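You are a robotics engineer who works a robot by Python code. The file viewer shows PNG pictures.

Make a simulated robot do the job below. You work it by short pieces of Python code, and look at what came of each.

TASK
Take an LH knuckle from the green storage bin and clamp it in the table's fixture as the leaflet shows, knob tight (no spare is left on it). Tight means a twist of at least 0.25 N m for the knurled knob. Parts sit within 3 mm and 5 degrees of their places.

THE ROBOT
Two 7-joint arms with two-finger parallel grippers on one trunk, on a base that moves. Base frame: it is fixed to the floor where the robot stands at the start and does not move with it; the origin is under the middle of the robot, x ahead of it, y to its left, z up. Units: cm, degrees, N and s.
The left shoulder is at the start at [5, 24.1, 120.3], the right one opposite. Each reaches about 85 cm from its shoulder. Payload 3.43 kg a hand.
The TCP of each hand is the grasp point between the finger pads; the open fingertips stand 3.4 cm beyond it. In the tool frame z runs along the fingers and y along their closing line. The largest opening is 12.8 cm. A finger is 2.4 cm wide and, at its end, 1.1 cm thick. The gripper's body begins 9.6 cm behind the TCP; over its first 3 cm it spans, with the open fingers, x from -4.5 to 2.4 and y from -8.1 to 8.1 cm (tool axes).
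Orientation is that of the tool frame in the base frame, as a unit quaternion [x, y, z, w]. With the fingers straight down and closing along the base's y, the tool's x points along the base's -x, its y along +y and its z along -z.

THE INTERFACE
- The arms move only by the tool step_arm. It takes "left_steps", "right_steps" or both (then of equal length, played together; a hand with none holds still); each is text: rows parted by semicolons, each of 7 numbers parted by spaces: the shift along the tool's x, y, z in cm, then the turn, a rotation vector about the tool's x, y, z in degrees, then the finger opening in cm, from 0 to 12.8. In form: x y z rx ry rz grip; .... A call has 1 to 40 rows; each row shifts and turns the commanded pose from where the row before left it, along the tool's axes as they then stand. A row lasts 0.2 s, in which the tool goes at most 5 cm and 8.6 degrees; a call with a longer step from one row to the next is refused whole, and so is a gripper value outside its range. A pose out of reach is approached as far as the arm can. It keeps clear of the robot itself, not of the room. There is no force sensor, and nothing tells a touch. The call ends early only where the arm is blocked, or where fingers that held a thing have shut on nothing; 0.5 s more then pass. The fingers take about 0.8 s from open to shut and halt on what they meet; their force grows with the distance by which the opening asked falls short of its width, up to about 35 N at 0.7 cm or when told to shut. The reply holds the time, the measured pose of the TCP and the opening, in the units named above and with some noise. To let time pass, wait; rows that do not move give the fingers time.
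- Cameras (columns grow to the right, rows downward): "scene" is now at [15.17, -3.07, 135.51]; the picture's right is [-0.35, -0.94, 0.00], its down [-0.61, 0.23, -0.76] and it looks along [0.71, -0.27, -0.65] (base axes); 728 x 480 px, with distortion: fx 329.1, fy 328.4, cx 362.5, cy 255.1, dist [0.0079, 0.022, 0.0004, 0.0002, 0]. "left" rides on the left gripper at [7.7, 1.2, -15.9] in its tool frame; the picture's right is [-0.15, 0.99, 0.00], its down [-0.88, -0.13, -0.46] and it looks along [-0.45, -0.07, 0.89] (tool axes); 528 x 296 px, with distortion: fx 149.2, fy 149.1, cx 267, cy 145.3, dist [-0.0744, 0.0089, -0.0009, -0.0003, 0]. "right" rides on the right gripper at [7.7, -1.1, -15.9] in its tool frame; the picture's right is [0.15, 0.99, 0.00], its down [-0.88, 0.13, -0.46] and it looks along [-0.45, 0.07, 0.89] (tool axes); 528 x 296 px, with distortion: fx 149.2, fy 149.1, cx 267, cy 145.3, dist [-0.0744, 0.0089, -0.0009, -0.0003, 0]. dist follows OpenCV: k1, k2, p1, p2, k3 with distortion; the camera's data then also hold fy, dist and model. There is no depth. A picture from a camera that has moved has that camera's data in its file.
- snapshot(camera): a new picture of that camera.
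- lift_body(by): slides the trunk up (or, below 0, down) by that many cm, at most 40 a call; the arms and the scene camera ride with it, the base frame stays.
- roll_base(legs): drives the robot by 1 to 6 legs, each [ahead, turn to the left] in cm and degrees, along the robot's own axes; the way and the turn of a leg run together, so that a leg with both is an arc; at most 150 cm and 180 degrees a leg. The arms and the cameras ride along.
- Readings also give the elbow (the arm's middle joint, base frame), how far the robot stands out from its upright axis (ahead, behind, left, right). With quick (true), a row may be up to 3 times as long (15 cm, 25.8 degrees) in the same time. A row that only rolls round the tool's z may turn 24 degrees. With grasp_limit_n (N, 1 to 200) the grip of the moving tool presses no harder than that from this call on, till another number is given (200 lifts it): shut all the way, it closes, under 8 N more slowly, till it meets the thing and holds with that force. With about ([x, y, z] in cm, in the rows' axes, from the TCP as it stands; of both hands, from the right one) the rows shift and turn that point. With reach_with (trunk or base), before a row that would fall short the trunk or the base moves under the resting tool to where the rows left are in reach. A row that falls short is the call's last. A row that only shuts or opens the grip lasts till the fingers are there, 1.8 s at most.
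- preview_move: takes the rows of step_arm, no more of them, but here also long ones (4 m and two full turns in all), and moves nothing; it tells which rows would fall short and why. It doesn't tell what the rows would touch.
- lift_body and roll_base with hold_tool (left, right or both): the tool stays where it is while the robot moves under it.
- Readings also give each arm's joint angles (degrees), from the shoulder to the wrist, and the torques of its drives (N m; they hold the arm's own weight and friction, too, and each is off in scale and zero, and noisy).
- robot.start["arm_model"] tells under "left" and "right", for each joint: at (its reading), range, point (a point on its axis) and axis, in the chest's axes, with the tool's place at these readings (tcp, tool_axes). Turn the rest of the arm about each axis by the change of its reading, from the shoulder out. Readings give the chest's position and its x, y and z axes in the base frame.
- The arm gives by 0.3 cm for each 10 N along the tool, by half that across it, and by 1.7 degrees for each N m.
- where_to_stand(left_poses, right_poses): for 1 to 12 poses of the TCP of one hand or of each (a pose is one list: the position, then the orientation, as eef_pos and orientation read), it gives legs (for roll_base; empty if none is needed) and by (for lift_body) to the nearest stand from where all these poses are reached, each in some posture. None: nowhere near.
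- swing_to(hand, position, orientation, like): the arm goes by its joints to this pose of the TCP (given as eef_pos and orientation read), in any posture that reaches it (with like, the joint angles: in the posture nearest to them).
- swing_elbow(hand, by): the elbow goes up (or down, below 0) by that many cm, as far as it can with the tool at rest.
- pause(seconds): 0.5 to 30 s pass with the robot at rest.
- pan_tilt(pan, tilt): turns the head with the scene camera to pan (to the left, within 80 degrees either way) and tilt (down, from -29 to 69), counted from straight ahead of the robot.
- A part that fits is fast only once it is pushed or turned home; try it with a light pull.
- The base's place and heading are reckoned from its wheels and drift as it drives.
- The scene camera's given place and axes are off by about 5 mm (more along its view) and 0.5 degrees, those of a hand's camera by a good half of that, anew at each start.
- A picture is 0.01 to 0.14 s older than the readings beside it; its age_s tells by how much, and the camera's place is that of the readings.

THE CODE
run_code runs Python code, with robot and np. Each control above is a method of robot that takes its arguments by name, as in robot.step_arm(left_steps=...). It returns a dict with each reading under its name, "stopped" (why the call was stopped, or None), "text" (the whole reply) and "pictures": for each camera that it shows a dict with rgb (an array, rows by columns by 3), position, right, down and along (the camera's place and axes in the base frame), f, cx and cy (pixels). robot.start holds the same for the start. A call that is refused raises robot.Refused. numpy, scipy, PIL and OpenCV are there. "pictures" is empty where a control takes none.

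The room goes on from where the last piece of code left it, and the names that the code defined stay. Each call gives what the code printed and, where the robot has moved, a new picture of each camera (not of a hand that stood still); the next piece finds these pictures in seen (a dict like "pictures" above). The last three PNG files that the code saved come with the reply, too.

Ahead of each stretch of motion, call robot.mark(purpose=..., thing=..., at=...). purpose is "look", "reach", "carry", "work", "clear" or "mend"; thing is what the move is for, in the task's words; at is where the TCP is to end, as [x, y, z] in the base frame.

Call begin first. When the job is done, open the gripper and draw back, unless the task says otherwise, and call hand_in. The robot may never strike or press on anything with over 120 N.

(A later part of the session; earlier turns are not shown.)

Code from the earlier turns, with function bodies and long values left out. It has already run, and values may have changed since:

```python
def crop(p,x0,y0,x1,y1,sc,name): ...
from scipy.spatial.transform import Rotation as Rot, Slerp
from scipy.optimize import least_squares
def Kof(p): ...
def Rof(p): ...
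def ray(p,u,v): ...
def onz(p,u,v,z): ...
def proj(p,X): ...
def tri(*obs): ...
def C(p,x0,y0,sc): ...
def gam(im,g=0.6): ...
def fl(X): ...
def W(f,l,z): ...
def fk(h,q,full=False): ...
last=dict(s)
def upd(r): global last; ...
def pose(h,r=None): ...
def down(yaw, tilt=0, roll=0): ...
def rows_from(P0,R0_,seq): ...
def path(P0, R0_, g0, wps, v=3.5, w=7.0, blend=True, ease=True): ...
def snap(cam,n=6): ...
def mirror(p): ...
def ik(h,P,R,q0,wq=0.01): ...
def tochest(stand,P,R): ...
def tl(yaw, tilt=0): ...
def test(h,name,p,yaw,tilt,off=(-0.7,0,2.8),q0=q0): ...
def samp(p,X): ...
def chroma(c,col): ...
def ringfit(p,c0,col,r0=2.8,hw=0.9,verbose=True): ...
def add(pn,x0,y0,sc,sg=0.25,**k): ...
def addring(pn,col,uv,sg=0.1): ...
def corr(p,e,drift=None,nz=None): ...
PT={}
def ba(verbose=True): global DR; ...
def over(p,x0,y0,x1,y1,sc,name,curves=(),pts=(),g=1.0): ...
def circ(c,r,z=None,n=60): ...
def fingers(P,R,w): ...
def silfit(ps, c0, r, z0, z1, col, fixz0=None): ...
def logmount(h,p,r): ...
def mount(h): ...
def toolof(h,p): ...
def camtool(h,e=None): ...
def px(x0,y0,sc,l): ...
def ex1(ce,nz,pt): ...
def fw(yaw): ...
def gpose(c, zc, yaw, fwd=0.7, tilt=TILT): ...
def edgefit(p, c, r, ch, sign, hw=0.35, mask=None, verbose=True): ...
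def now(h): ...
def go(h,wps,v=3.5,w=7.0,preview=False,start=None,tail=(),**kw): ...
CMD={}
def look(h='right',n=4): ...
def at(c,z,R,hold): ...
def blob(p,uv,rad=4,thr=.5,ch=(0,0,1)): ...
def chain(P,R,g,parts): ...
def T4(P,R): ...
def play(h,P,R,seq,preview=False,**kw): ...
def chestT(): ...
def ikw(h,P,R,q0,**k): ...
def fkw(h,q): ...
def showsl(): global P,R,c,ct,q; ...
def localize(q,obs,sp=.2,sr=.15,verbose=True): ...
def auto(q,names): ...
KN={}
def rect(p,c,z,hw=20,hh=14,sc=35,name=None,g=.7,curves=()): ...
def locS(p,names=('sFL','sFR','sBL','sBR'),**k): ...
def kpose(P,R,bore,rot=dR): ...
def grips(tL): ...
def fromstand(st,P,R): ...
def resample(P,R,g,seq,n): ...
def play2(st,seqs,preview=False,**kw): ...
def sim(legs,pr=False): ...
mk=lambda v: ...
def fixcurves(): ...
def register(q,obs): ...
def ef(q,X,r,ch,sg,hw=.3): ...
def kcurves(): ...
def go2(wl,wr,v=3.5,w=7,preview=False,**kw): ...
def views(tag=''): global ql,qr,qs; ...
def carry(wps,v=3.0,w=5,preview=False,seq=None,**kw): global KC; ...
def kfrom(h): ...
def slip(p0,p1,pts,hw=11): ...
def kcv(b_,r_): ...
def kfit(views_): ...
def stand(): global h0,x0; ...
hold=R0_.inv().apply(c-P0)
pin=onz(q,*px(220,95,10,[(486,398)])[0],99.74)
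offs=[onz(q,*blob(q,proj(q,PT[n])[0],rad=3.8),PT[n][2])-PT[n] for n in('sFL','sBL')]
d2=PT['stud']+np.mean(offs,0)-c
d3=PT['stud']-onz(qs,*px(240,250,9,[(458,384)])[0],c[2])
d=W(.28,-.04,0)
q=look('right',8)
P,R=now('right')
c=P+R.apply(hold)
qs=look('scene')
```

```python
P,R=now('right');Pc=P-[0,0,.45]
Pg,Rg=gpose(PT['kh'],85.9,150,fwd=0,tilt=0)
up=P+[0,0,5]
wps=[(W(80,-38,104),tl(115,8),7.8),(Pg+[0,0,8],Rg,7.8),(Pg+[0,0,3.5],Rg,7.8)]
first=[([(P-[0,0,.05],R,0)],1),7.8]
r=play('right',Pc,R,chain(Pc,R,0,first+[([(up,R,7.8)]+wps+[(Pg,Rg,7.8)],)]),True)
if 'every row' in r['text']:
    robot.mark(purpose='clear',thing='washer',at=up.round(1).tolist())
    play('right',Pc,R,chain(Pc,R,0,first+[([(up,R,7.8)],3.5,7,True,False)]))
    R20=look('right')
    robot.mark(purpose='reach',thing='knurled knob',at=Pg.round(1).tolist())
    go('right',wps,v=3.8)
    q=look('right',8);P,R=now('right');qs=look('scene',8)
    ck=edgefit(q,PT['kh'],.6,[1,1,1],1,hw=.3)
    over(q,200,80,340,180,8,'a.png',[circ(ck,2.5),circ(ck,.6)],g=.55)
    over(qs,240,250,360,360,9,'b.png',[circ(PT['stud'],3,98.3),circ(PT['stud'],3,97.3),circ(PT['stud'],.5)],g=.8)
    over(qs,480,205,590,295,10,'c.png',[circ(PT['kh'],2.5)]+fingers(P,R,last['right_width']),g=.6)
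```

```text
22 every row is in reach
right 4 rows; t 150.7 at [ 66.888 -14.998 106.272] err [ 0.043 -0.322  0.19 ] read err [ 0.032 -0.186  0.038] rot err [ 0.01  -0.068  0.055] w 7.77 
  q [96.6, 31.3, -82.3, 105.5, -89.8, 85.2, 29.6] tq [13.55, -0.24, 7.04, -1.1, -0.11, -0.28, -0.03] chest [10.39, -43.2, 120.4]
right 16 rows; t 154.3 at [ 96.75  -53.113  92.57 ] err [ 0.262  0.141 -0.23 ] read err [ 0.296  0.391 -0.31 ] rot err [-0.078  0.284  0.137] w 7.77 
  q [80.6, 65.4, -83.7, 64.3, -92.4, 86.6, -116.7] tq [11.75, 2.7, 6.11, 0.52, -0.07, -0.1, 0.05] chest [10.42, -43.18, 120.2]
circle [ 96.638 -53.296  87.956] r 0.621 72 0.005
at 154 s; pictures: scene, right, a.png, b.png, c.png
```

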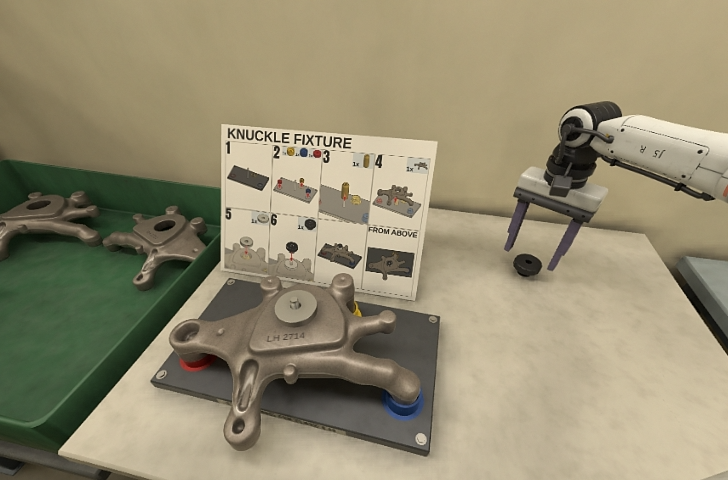

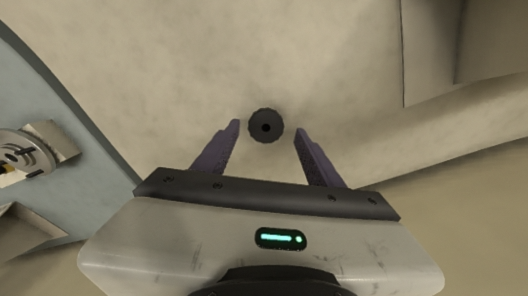

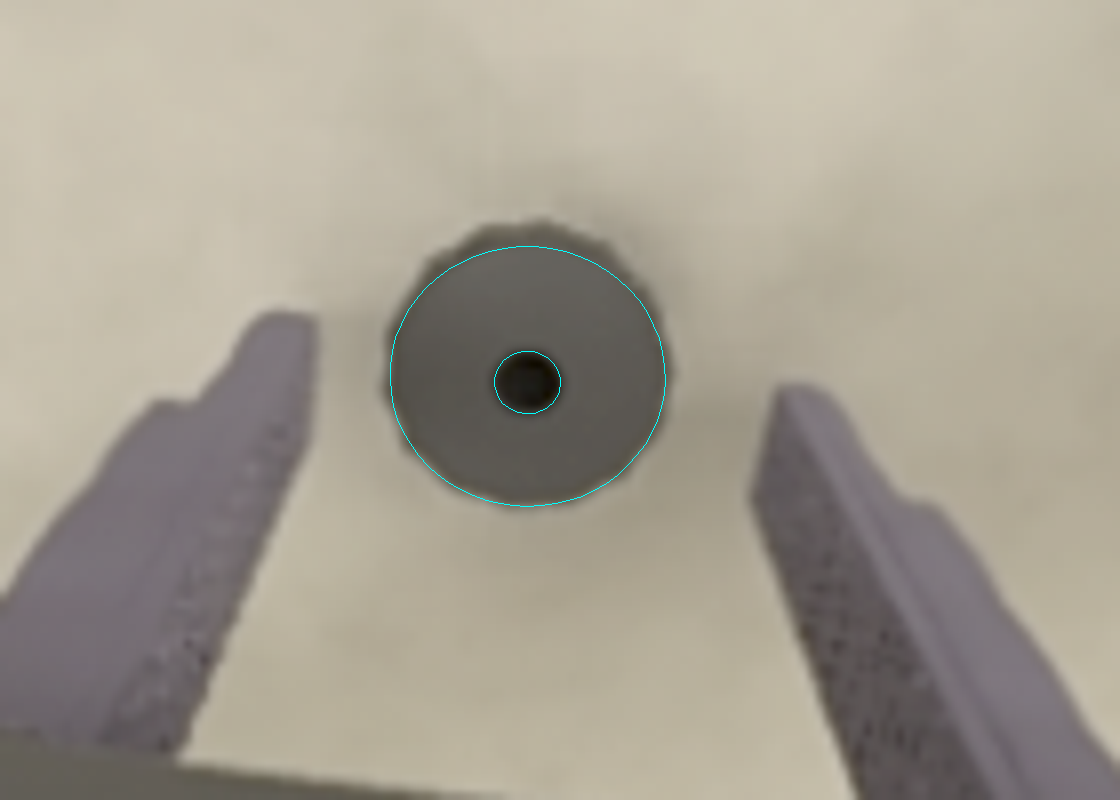

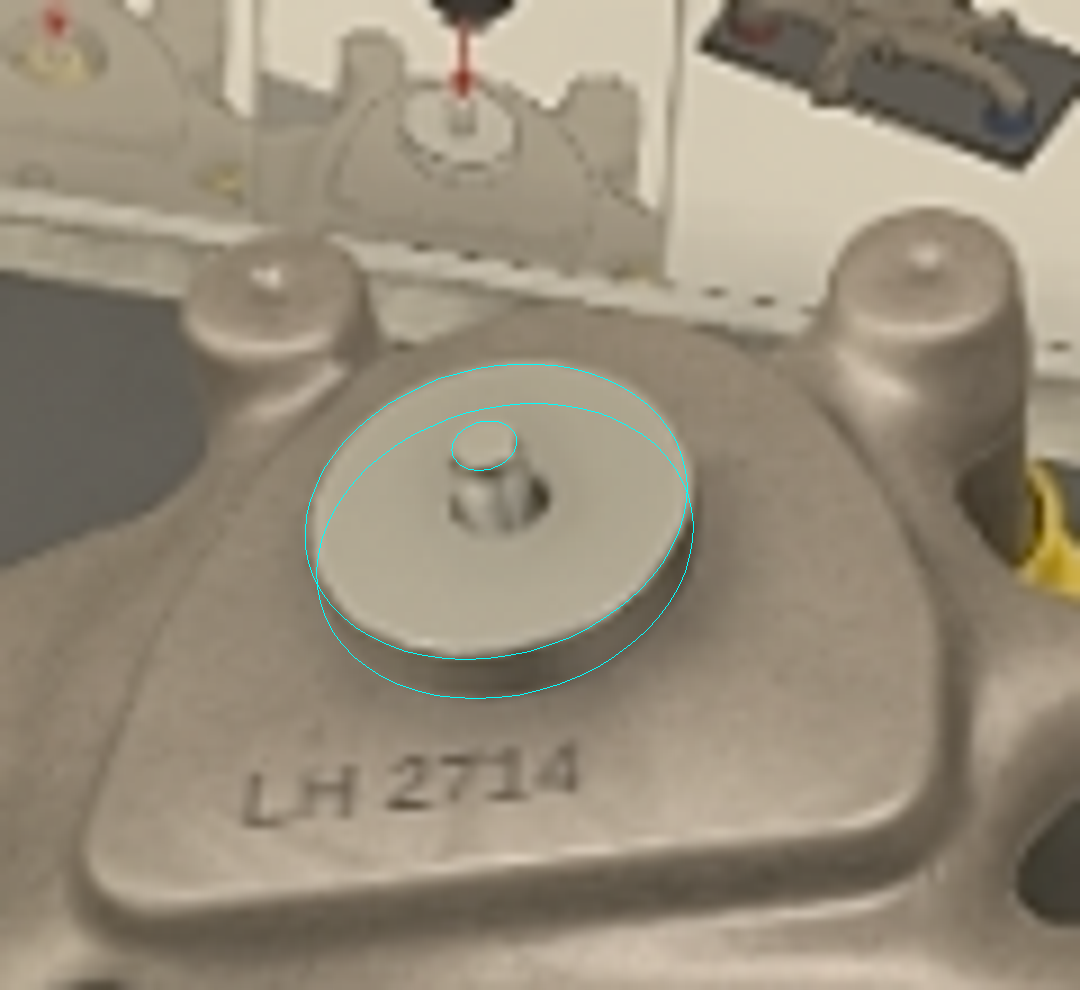

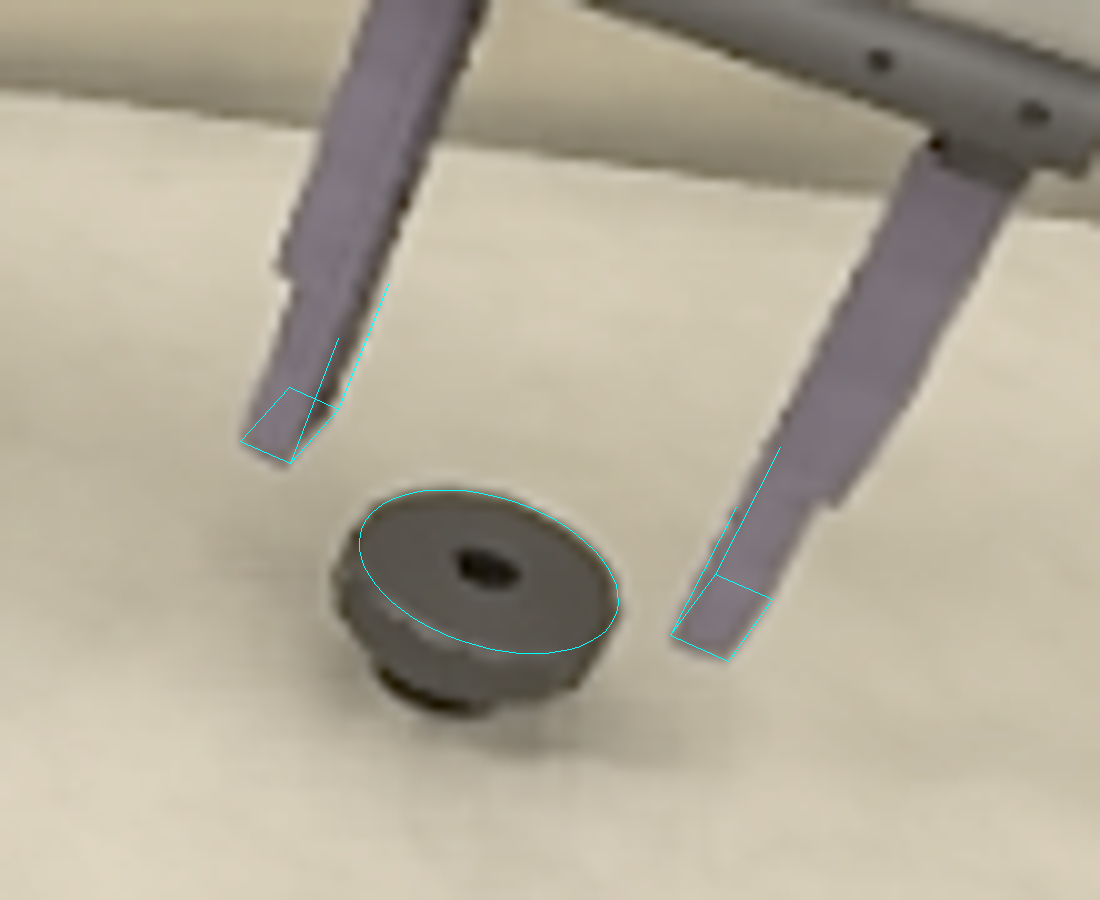

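```python
print(now('right'), ck, CMD['right'])
print([k for k in last.keys()])
```

```text
(array([ 70.848, -84.63 ,  92.57 ]), Rotation.from_matrix(array([[-0.627,  0.779, -0.005],
                            [ 0.779,  0.627,  0.001],
                            [ 0.004, -0.004, -1.   ]]))) [ 70.677 -84.759  87.956] (array([ 70.552, -84.666,  92.8  ]), Rotation.from_matrix(array([[-0.625,  0.78 ,  0.   ],
                            [ 0.78 ,  0.625,  0.   ],
                            [ 0.   ,  0.   , -1.   ]])))
['stopped', 'text', 't', 'left_eef_pos', 'left_orientation', 'left_width', 'left_joint angles', 'left_joint torques', 'left_elbow', 'right_eef_pos', 'right_orientation', 'right_width', 'right_joint angles', 'right_joint torques', 'right_elbow', 'trunk travel left (down, up)', 'robot x, y, heading', 'stands out', 'chest position', 'chest axes', 'head pan, tilt', 'pictures', 'arm_model', "left joints allow a turn about the tool's z of", "right joints allow a turn about the tool's z of", 'right hand out of reach, approached as far as the arm can']
at 154 s; pictures: none, as the robot has not moved
```

```python
q=look('right');s=look('scene')
Pg,Rg=gpose(ck,85.9,150,fwd=0,tilt=0)
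print(fl(Pg))
over(q,150,60,400,260,4,'a.png',curves=[circ(ck,2.6),circ(ck,.6)]+fingers(Pg,Rg,6.8))
crop(s,0,0,728,480,1.6,'b.png')
crop(s,240,250,360,360,8,'c.png')
print(last['text'])
```

```text
[ 96.638 -53.296  89.3  ]
t: 154.3
left_eef_pos: [39.64, -9.85, 108.18]
left_orientation: [0.745, -0.637, 0.153, 0.124]
left_width: 7.27
left_joint angles: [106.4, 75.6, -89.2, 118.3, -61.3, 87.3, -49.0]
left_joint torques: [7.79, -2.43, 5.78, -1.89, 0.47, -0.23, -0.11]
left_elbow: [11.67, 12.13, 123.06]
right_eef_pos: [70.97, -84.41, 92.49]
right_orientation: [0.431, 0.902, 0.0, -0.003]
right_width: 7.77
right_joint angles: [80.6, 65.4, -83.7, 64.3, -92.4, 86.6, -116.7]
right_joint torques: [11.75, 2.7, 6.11, 0.52, -0.07, -0.1, 0.05]
right_elbow: [41.44, -89.01, 117.99]
right joints allow a turn about the tool's z of: [280.0, -50.0]
trunk travel left (down, up): [-37.4, 2.7]
robot x, y, heading: [10.22, -43.15, 13.3]
stands out: [56.3, 28.0, 59.9, 59.0]
chest position: [10.42, -43.18, 120.2]
chest axes: [[0.9726, 0.2323, 0.0], [-0.2323, 0.9726, 0.0001], [0.0, -0.0001, 1.0]]
head pan, tilt: [-22.1, 42.0]
at 154 s; pictures: a.png, b.png, c.png
```

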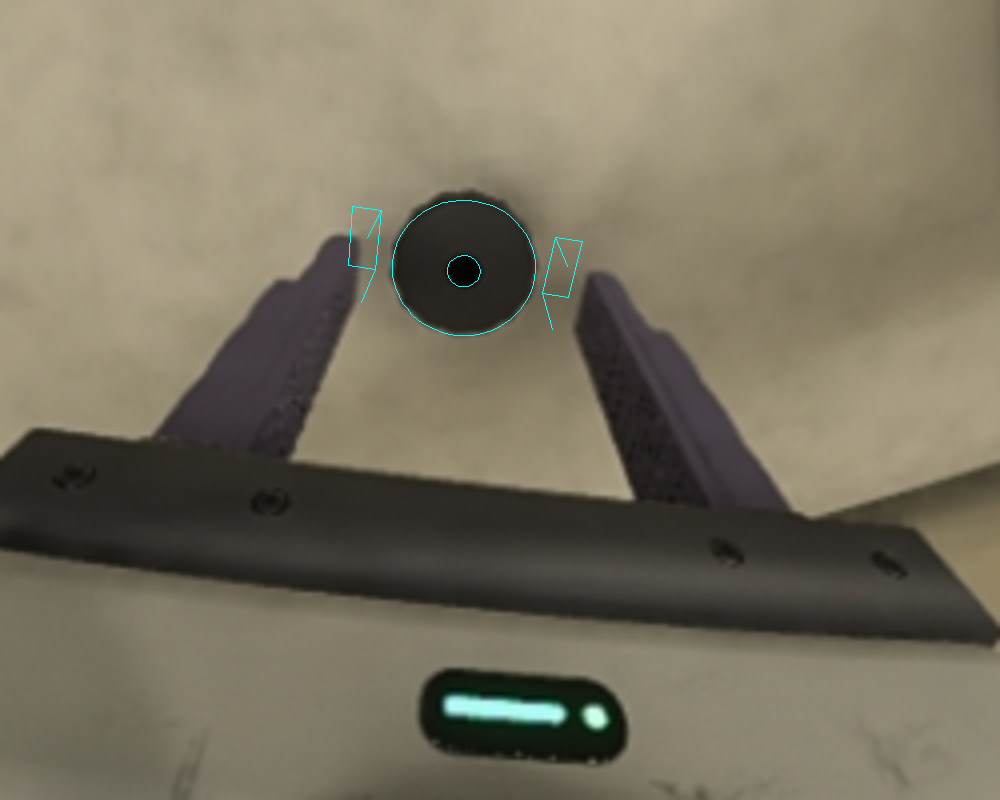

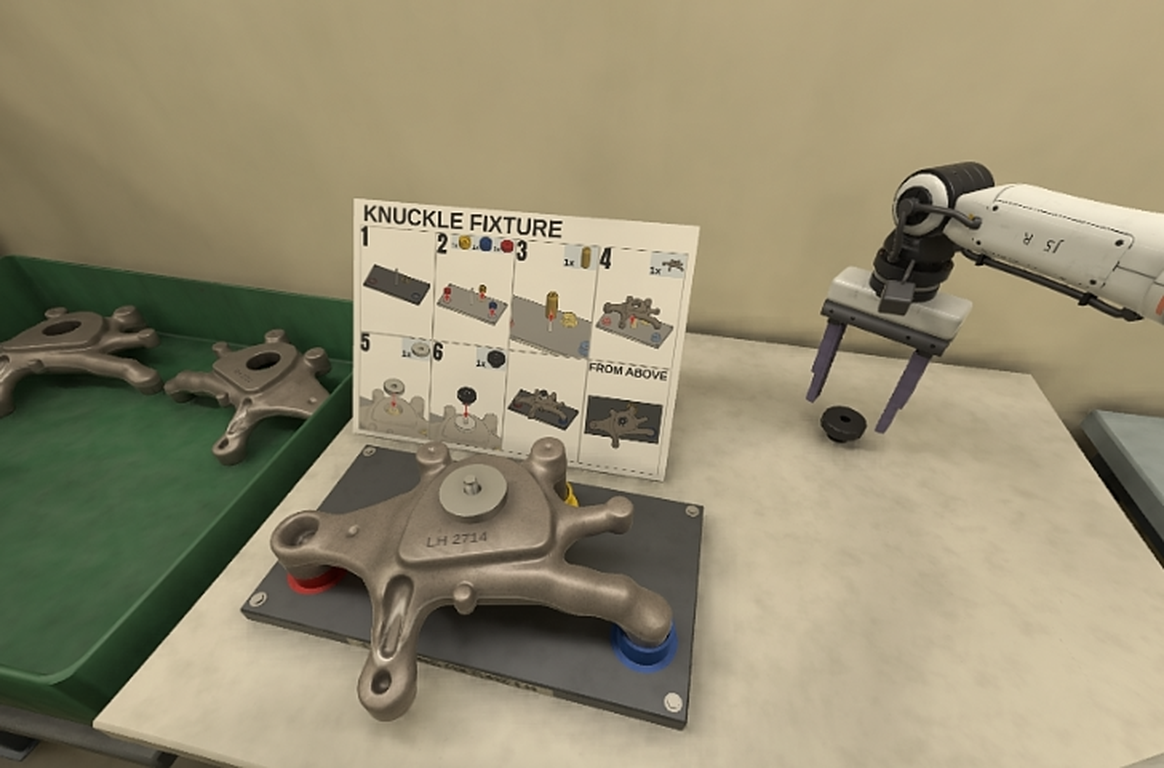

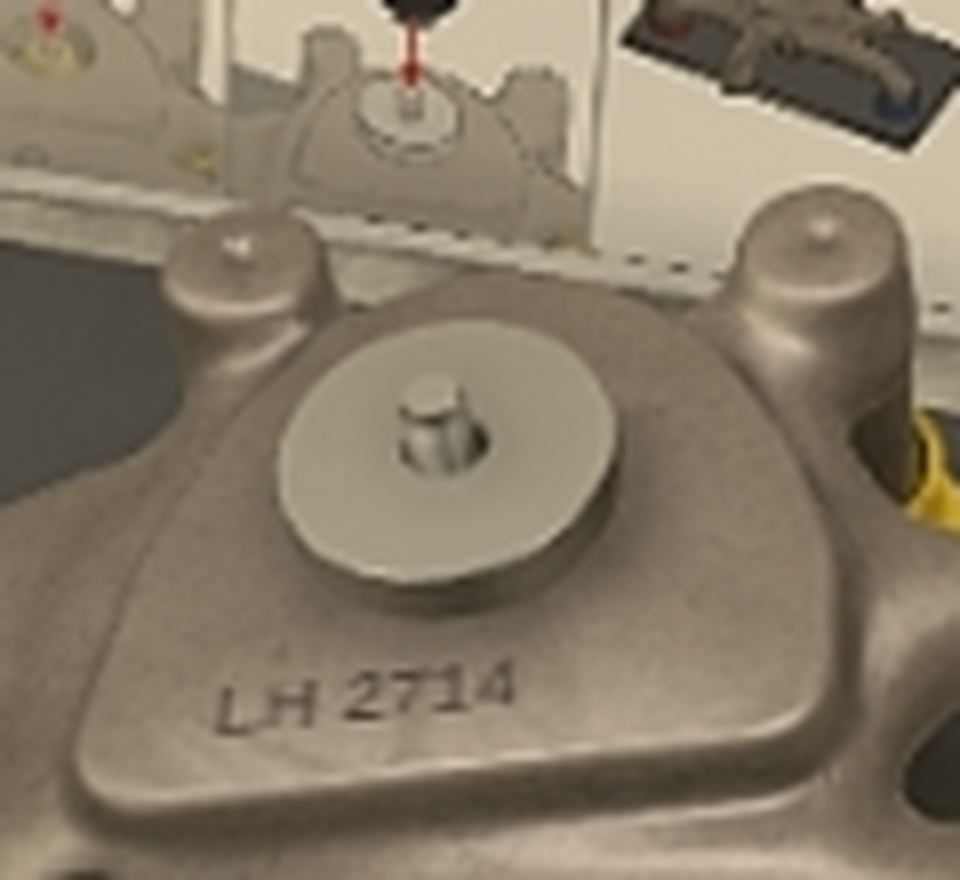

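```python
robot.mark(purpose='reach',thing='knurled knob',at=list(map(float,Pg)))
Pt=Pg-Rg.apply([0,0.055,0])
r=go('right',[(Pt,Rg,6.6)],v=1.5)
q=look('right');P,R=now('right')
c1=edgefit(q,ck,.6,[1,1,1],1,hw=.3)
print('in tool',R.inv().apply(c1-P))
over(q,200,80,340,190,7,'a.png',curves=[circ(c1,2.6),circ(c1,.6)]+fingers(P,R,6.6))
```

```text
right 4 rows; t 155.6 at [ 96.572 -53.105  89.251] err [-0.038  0.239 -0.049] read err [-0.093  0.172 -0.04 ] rot err [ 0.058 -0.179  0.077] w 6.63 
  q [76.9, 65.4, -84.2, 64.1, -92.2, 82.0, -116.8] tq [12.06, 3.73, 6.1, 0.41, 0.02, -0.02, 0.05] chest [10.42, -43.18, 120.2]
circle [ 96.492 -53.048  87.956] r 0.629 72 0.01
in tool [0.101 0.005 1.295]
at 156 s; pictures: scene, right, a.png
```

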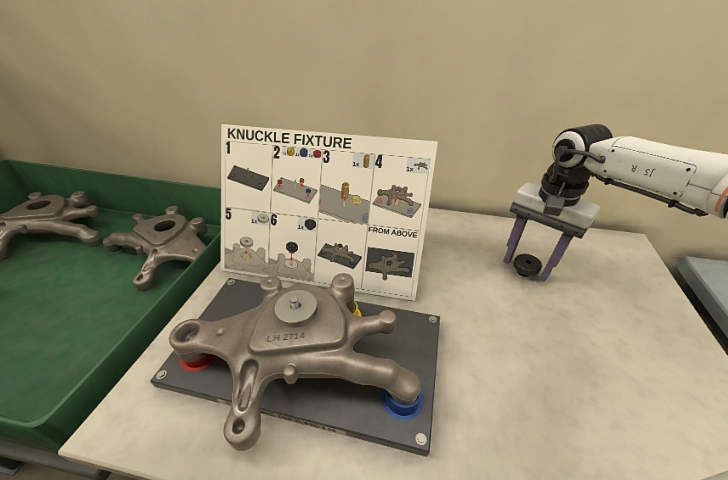

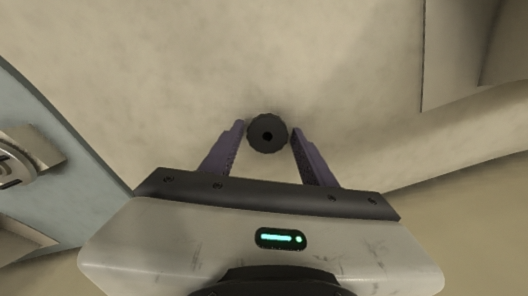

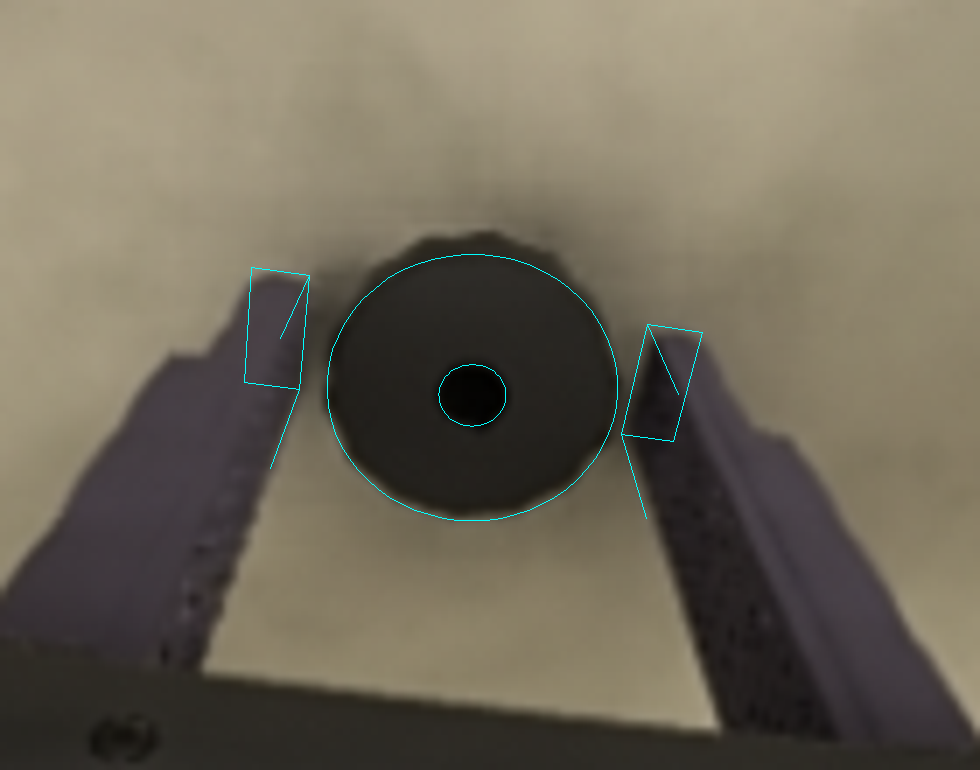

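```python
P,R=now('right')
r=play('right',P,R,[(P+R.apply([0.08,-0.03,0]),R,6.0),(P+R.apply([0.08,-0.03,0]),R,0.0)])
q=look('right');P,R=now('right')
c2=edgefit(q,c1,.6,[1,1,1],1,hw=.3)
hold=R.inv().apply(c2-P);print('in tool',hold)
over(q,200,80,340,190,7,'a.png',curves=[circ(c2,2.6),circ(c2,.6)]+fingers(P,R,r['right_width']))
qk0=q;Pk0,Rk0=P,R
s=look('scene');sk0=s
over(s,490,220,580,300,10,'b.png',curves=[circ(c2,.6)],g=.7)
```

```text
right 2 rows; t 157.1 at [ 96.445 -53.279  89.365] err [-0.043 -0.188  0.114] read err [-0.012  0.053  0.229] rot err [ 0.112  0.081 -0.028] w 5.33 
  q [79.7, 65.7, -88.1, 64.6, -90.6, 81.3, -116.5] tq [11.44, 2.75, 6.02, -0.19, 0.0, -0.02, 0.03] chest [10.41, -43.28, 120.14]
circle [ 96.369 -53.146  87.956] r 0.613 72 0.016
in tool [0.131 0.072 1.409]
at 157 s; pictures: scene, right, a.png, b.png
```

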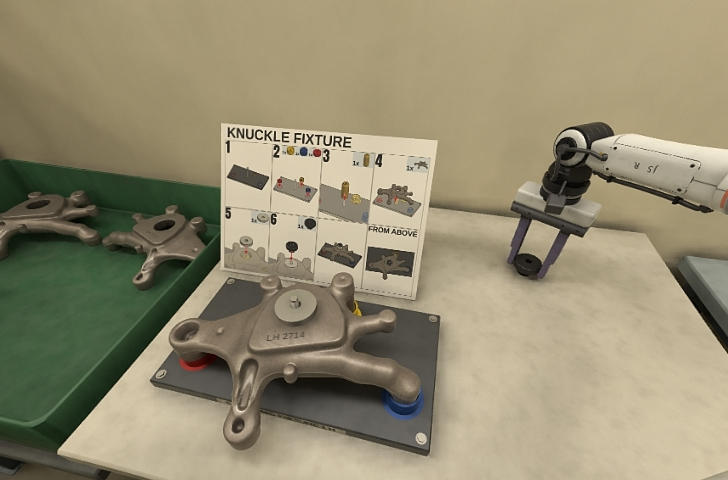

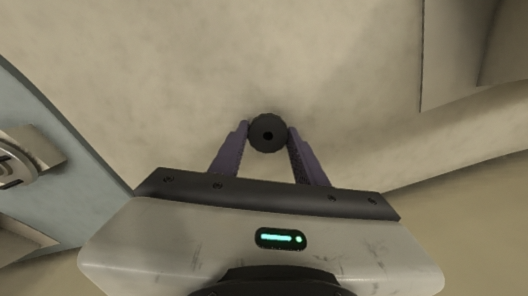

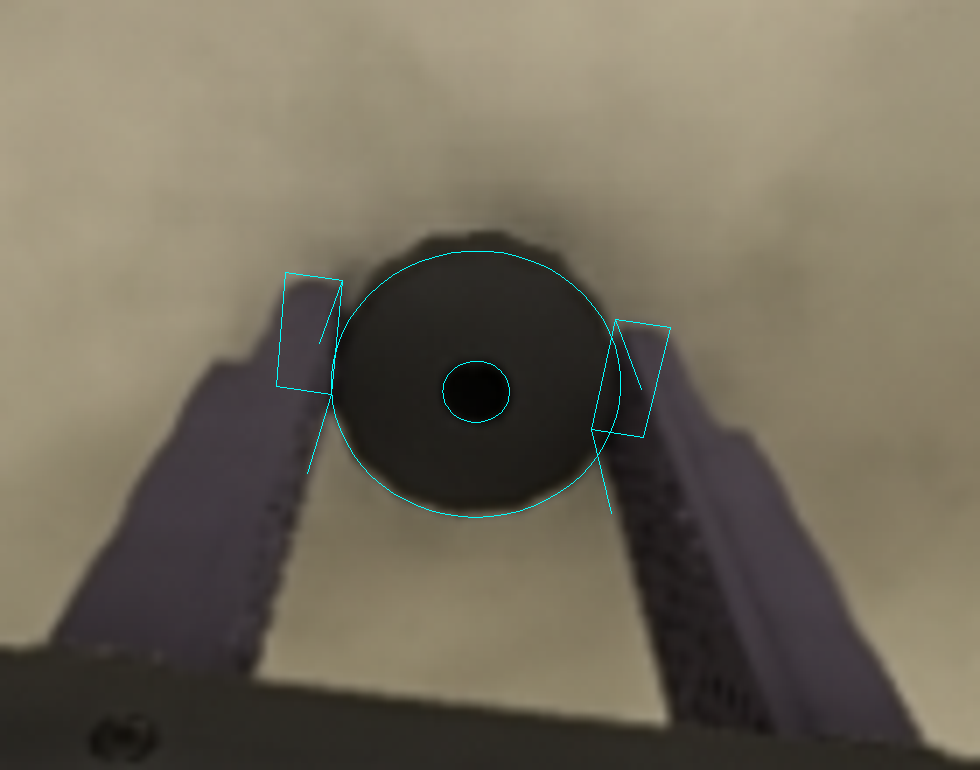

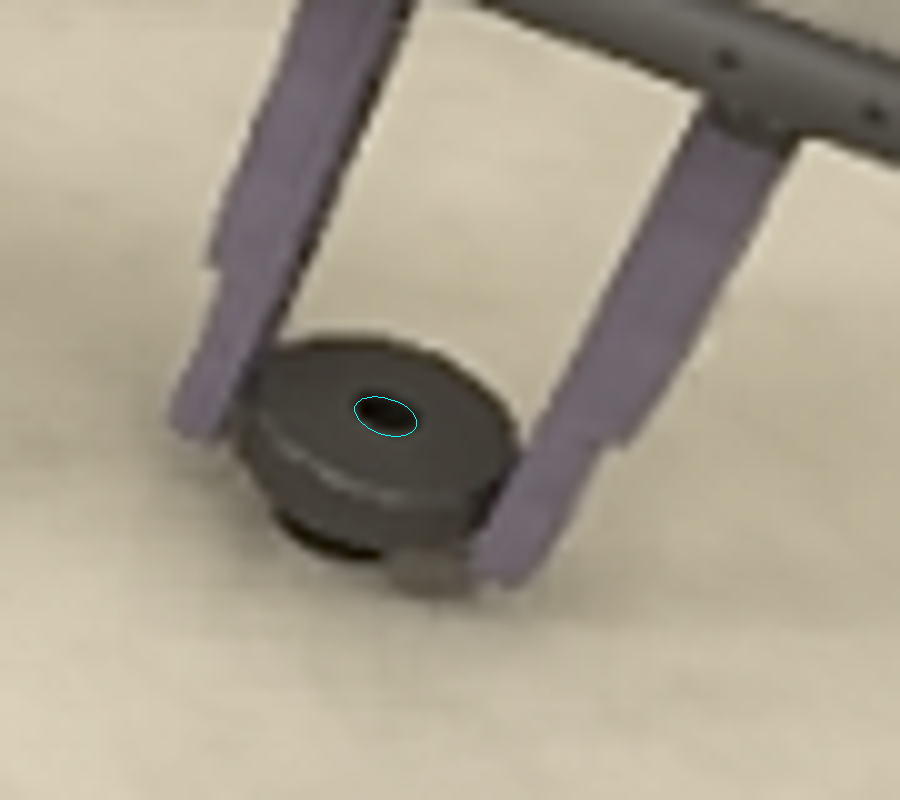

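```python
hold=np.array([0.15,0.07,1.37])
ST=np.array(PT['stud']);print(fl(ST))
P,R=now('right')
Rs=tl(268,0)
Pa=at(ST,105.0,Rs,hold)+7*Rs.apply([1,0,0])
print(fl(Pa))
wps=[(P+[0,0,4],tl(155),0),(W(92,-49,100),tl(180),0),(W(79,-36,107),tl(228),0),(Pa,Rs,0)]
r=go('right',wps,preview=True,w=8.0)
r=go('right',wps+[(at(ST,102.8,Rs,hold),Rs,0)],preview=True,w=8.0)
for k,v in PT.items(): print(k,fl(v))
print(KN)
```

```text
[ 67.318 -14.458  99.739]
[ 67.148 -21.307 106.37 ]
17 every row is in reach
19 every row is in reach
bh [ 94.018 -72.789  86.768]
bpin [ 62.667 -31.347  88.057]
bring [ 62.669 -31.367  86.887]
kh [ 96.488 -53.255  87.956]
lTL [ 97.896  10.698 111.152]
lTR [ 97.925 -31.163 111.281]
rh [ 80.656 -47.365  86.682]
rpin [63.006  2.123 88.057]
rring [63.004  2.119 86.887]
sBL [78.775  5.417 87.056]
sBR [ 77.983 -34.801  87.061]
sFL [58.49   5.784 87.055]
sFR [ 57.727 -34.459  87.055]
sh [ 90.636 -42.893  94.741]
stud [ 67.318 -14.458  99.739]
wh [106.91  -68.322  85.961]
yh [ 70.534 -42.205  86.72 ]
ypin [ 75.234 -19.129  88.045]
yring [ 75.241 -19.135  86.894]
{'bore': array([ 57.437, -37.996,  96.979]), 'bY': array([ 62.959, -45.254,  96.712]), 'bL': array([ 64.231, -33.724,  96.813]), 'thumb': array([ 55.515, -51.058,  95.678]), 'nub': array([ 48.925, -36.839,  95.706]), 'eye': array([ 59.451, -21.006,  93.218]), 'feye': array([ 44.867, -30.173,  92.086]), 'arm': array([ 48.774, -47.527,  92.703])}
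at 157 s; pictures: scene
```

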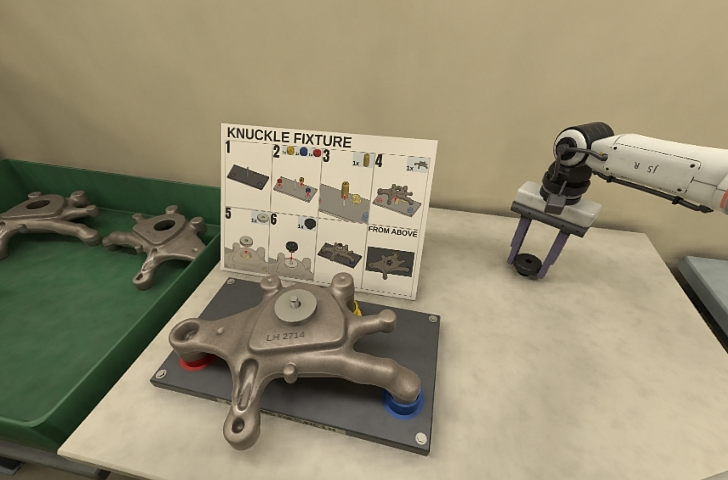

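```python
print(ikw('right',Pa,Rs,[60,65,-85,100,-80,90,-150]))
robot.mark(purpose='carry',thing='knurled knob',at=list(map(float,at(ST,102.7,Rs,hold))))
r=go('right',wps,w=8.0)
print(r["right joints allow a turn about the tool's z of"])
q=look('right');P,R=now('right');s=look('scene')
print(slip(qk0,q,[(268,135)],hw=9))
over(q,180,80,360,220,6,'a.png',curves=[circ(P+R.apply(hold),.6),circ(ST,.55),circ(ST,2.8,98.3)])
over(s,240,220,420,360,6,'b.png',curves=[circ(P+R.apply(hold),.6),circ(ST,.55)])
```

```text
(array([  93.248,   30.857,  -76.001,  102.562,  -83.707,  104.637, -160.405]), np.float64(0.00011092721339170046))
right 17 rows; t 161.0 at [ 67.31  -20.987 106.12 ] err [ 0.161  0.32  -0.25 ] read err [-0.005  0.227 -0.06 ] rot err [-0.027  0.156  0.085] w 5.33 
  q [95.9, 30.9, -79.7, 102.1, -82.0, 102.0, -160.9] tq [13.36, 0.38, 7.02, -0.44, 0.03, -0.09, 0.03] chest [10.4, -43.3, 120.23]
[360.0, -10.0]
[(0.0, 0.125, 0.96)]
at 161 s; pictures: scene, right, a.png, b.png
```

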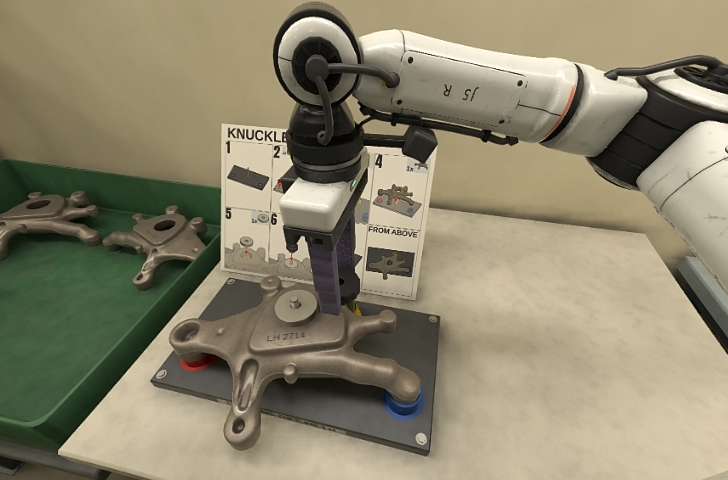

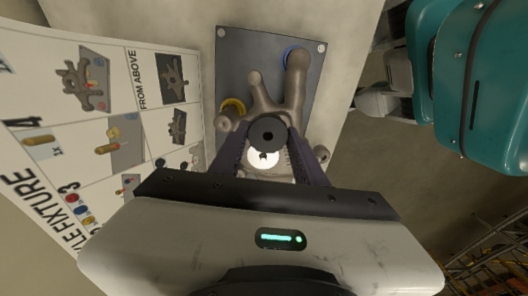

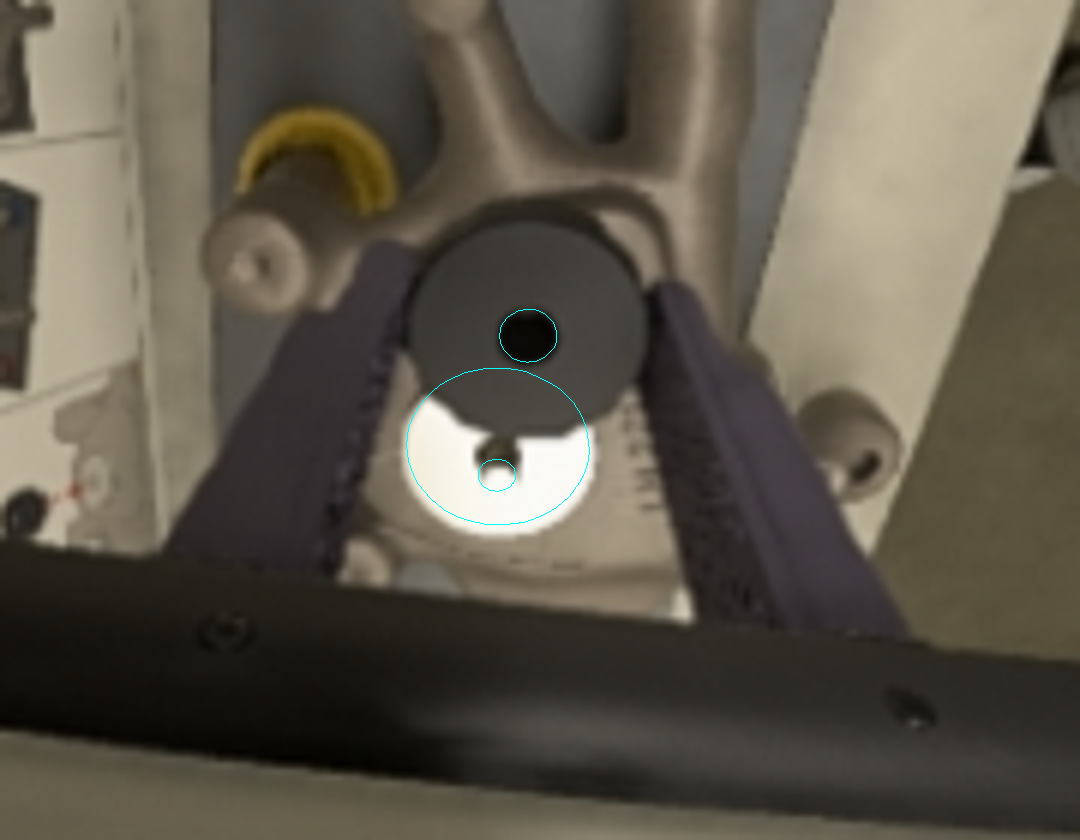

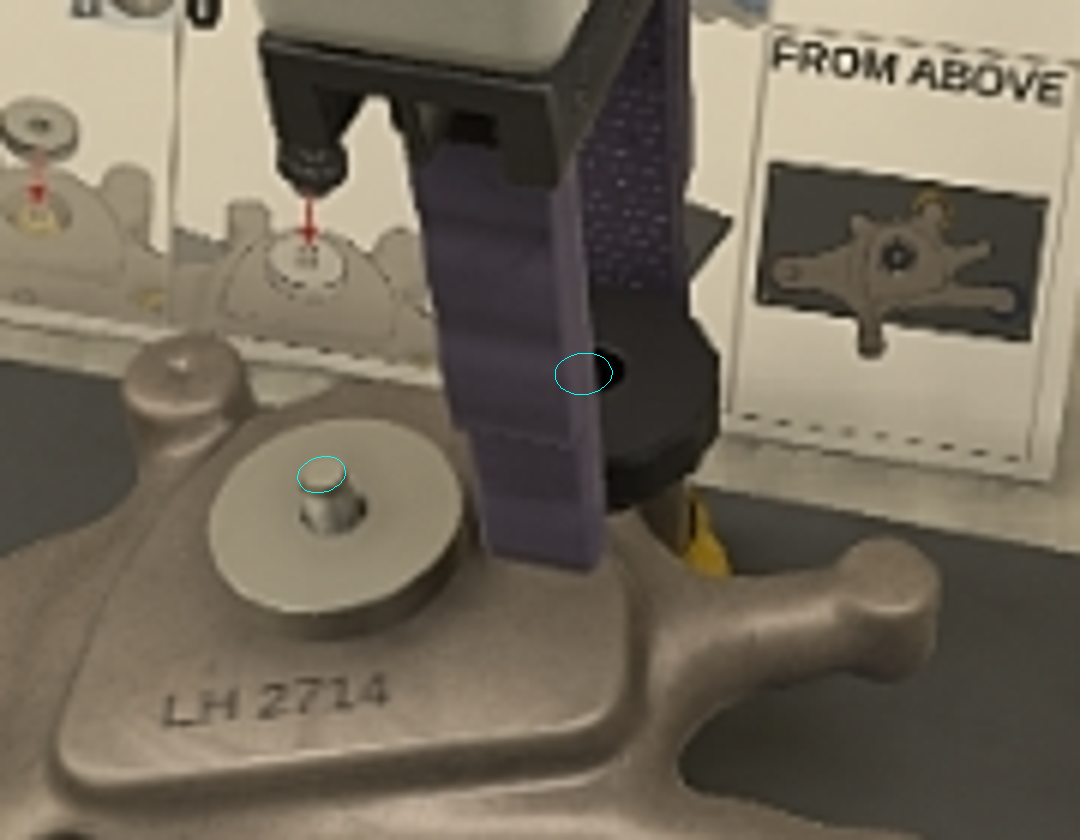

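```python
qa=look('right',10);Pa_,Ra_=now('right')
over(qa,250,145,278,172,36,'a.png',curves=[circ(ST,.55),circ(ST,.55,98.3)])
over(qa,205,15,340,185,6,'b.png',pts=[PT['sFR'],PT['sBR'],PT['bring'],PT['yring']]+list(KN.values()),curves=fixcurves())
print([fl(now('right')[0]) for i in range(4)])
```

```text
[array([ 67.31 , -20.987, 106.12 ]), array([ 67.31 , -20.987, 106.12 ]), array([ 67.31 , -20.987, 106.12 ]), array([ 67.31 , -20.987, 106.12 ])]
at 161 s; pictures: a.png, b.png
```

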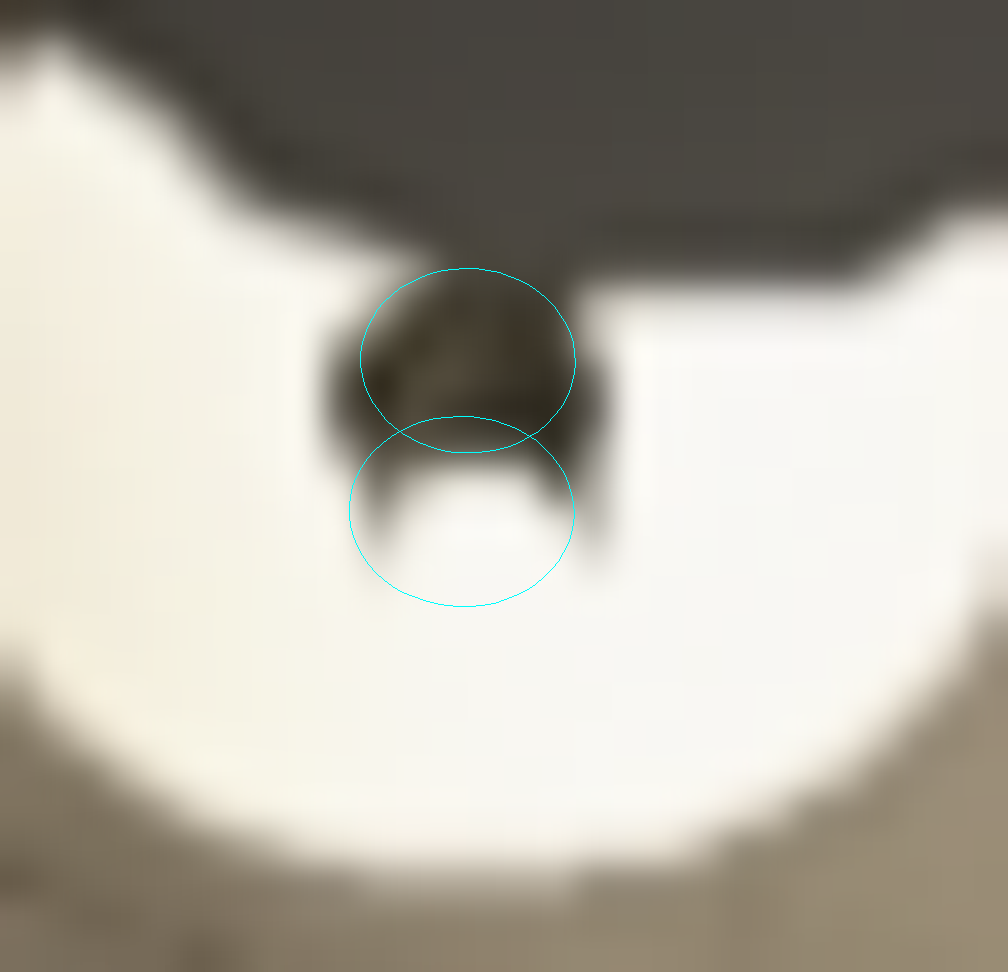

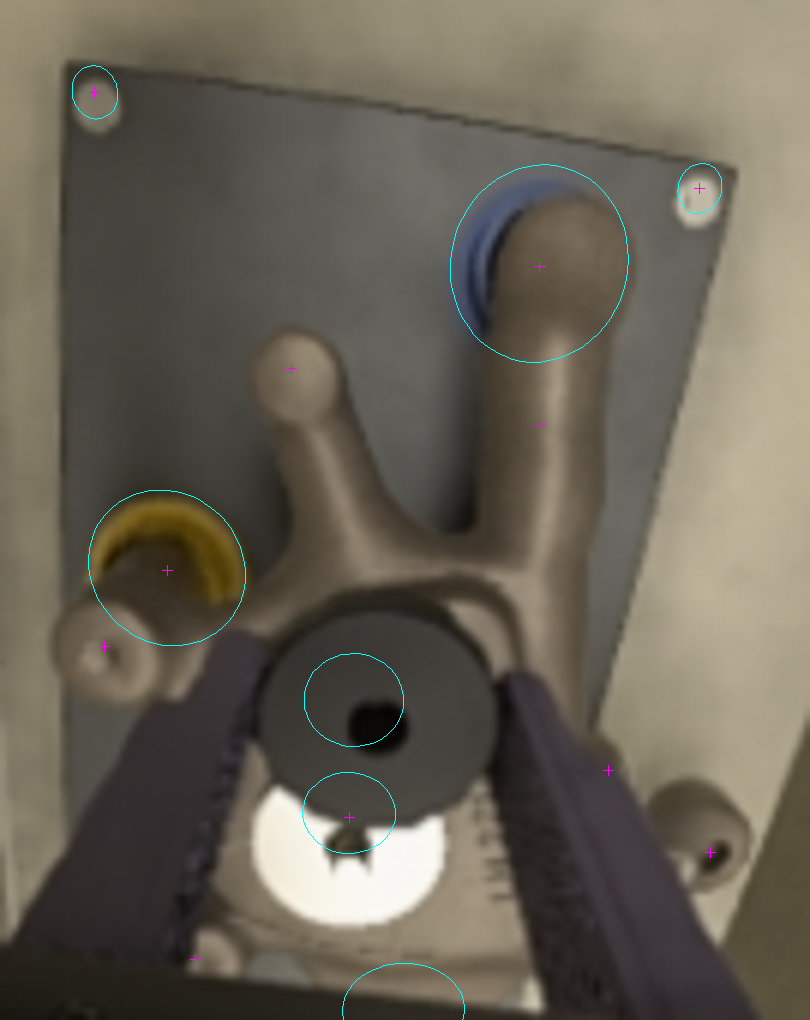

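```python
uvs=px(250,145,36,[(485,548)])[0]
obs=dict(zip(['sBR','sFR'],px(205,15,6,[(97,106),(697,202)])))
for k in obs:
    c=edgefit(qa,onz(qa,*obs[k],87.06),.8,[1,1,1],-1,hw=.4);print(k,fl(c-PT[k]));obs[k]=proj(qa,c)[0]
cy_=edgefit(qa,PT['yring']+W(0,.35,0)-W(0,0,0),2.9,[1,1,-2],-1,hw=.5,mask=lambda a:((a%360)>190)|((a%360)<0));print(fl(cy_-PT['yring']))
for z in(99.5,99.74,99.9):
    S=onz(qa,*uvs,z);print(fl(S),Ra_.inv().apply(S-Pa_))
def pnp(p,X,uv,sd,sp=.2,sr=.15):
    def mk(v):
        p2=dict(p);dR=Rot.from_rotvec(v[3:],degrees=True);p2['position']=np.array(p['position'])+v[:3]
        for k in('right','down','along'): p2[k]=dR.apply(p[k])
        return p2
    o=least_squares(lambda v:np.r_[((proj(mk(v),X)-uv)/np.array(sd)[:,None]).ravel(),v[:3]/sp,v[3:]/sr],np.zeros(6))
    print('dP',fl(o.x[:3]),'dR',fl(o.x[3:]),'res',(proj(mk(o.x),X)-uv).round(2).tolist())
    return mk(o.x),o.x
X=np.array([PT['sBR'],PT['sFR'],PT['yring'],ST]);uv=np.array([obs['sBR'],obs['sFR'],proj(qa,cy_)[0],uvs])
qa2,va=pnp(qa,X,uv,[.2,.2,.5,.2])
def toolfix(p,v,P,R):
    dR=Rot.from_rotvec(v[3:],degrees=True);c=np.array(p['position']);return c+v[:3]+dR.apply(P-c),dR*R
Pa2,Ra2=toolfix(qa,va,Pa_,Ra_);print(fl(Pa2),Ra2.inv().apply(ST-Pa2))
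s=look('scene')
over(s,320,260,370,310,20,'b.png',curves=[circ(Pa2+Ra2.apply(hold),.6),circ(Pa2+Ra2.apply(hold),2.6),circ(Pa2+Ra2.apply(hold+[0,0,3]),1.4)],g=.5)
```

```text
circle [ 77.906 -34.409  87.06 ] r 0.742 72 0.009
sBR [-0.077  0.392 -0.001]
circle [ 57.694 -34.051  87.06 ] r 0.739 72 0.009
sFR [-0.034  0.408  0.005]
circle [ 75.176 -18.769  86.894] r 3.148 34 0.014
[-0.065  0.367  0.   ]
[ 67.171 -14.113  99.5  ] [-6.869  0.351  6.617]
[ 67.182 -14.267  99.74 ] [-6.715  0.335  6.377]
[ 67.19 -14.37  99.9 ] [-6.613  0.324  6.217]
dP [ 0.141 -0.278  0.175] dR [-0.12   0.1   -0.056] res [[0.22, 0.0], [-0.07, -0.21], [0.22, -0.18], [-0.17, 0.16]]
[ 67.43  -21.297 106.28 ] [-6.848  0.319  6.524]
at 161 s; pictures: b.png
```

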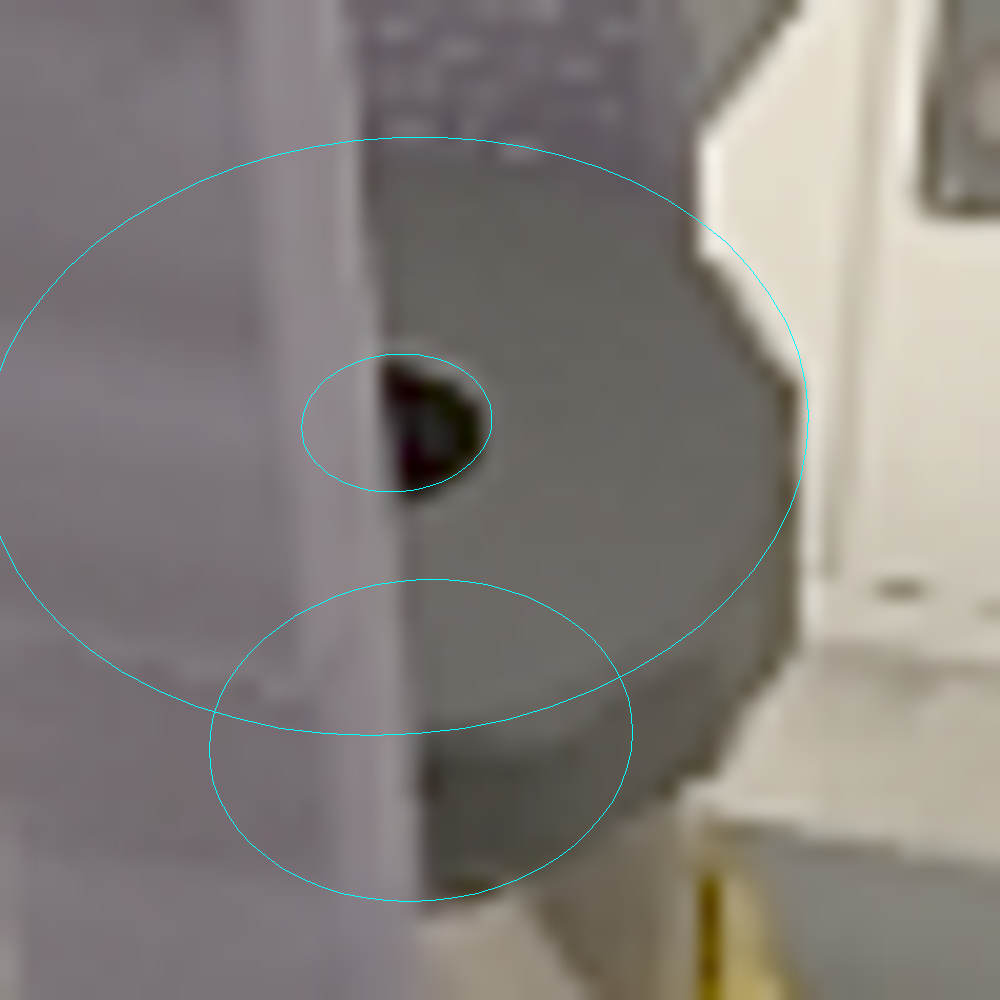

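```python
P1=at(ST,99.74+3.0+.35,Ra2,hold)
r=go('right',[(P1+[0,0,.7]+Ra2.apply([.6,0,0]),Ra2,0),(P1,Ra2,0)],v=2.0,start=(Pa2,Ra2))
qb=look('right',10);Pb_,Rb_=now('right')
def platefit(q,P,R,guess=np.zeros(3),names=('sBR','sFR'),ymask=lambda a:((a%360)>190)):
    X=[];uv=[];sd=[]
    for k in names:
        c=edgefit(q,PT[k]+guess,.75,[1,1,1],-1,hw=.5);X.append(PT[k]);uv.append(proj(q,c)[0]);sd.append(.2);g=c-PT[k]
    if ymask is not None:
        c=edgefit(q,PT['yring']+g,3.1,[1,1,-2],-1,hw=.5,mask=ymask);X.append(PT['yring']);uv.append(proj(q,c)[0]);sd.append(.5)
    q2,v=pnp(q,np.array(X),np.array(uv),sd);return (q2,)+toolfix(q,v,P,R)
qb2,Pb2,Rb2=platefit(qb,Pb_,Rb_);print(fl(Pb2),Rb2.inv().apply(ST-Pb2))
over(qb2,195,0,350,185,5.5,'a.png',pts=[PT['sFR'],PT['sBR'],PT['bring'],PT['yring']]+list(KN.values()),curves=fixcurves())
s=look('scene')
over(s,260,260,330,330,14,'b.png',curves=[circ(Pb2+Rb2.apply(hold),.6),circ(Pb2+Rb2.apply(hold),2.6),circ(Pb2+Rb2.apply(hold+[0,0,3]),1.4),circ(ST,.55)],g=.5)
```

```text
right 5 rows; t 162.4 at [ 67.224 -14.085 104.376] err [-0.174  0.222 -0.083] read err [-0.276  0.218 -0.079] rot err [ 0.021 -0.137  0.071] w 5.33 
  q [94.6, 18.9, -82.1, 87.7, -85.9, 99.7, -163.9] tq [14.99, 1.06, 7.15, -0.2, -0.05, -0.1, 0.06] chest [10.4, -43.28, 120.23]
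numpy/_core/fromnumeric.py:3860: RuntimeWarning: Mean of empty slice.
  return _methods._mean(a, axis=axis, dtype=dtype,
numpy/_core/_methods.py:144: RuntimeWarning: invalid value encountered in scalar divide
  ret = ret.dtype.type(ret / rcount)
circle [ 77.983 -34.801  87.061] r 0.75 0 nan
circle [-1477.843  9153.661    87.055] r 9315.841 0 nan
circle [-1460.33   9168.985    86.894] r 3.1 0 nan
dP [  4.613   0.196 -32.972] dR [-25.458 -64.186 -46.65 ] res [[-28.04, 3.68], [-26.9, -4.12], [6.95, -11.99]]
[ 88.087 -27.128  80.752] [  6.047  -9.006 -28.891]
at 162 s; pictures: scene, right, a.png, b.png
```

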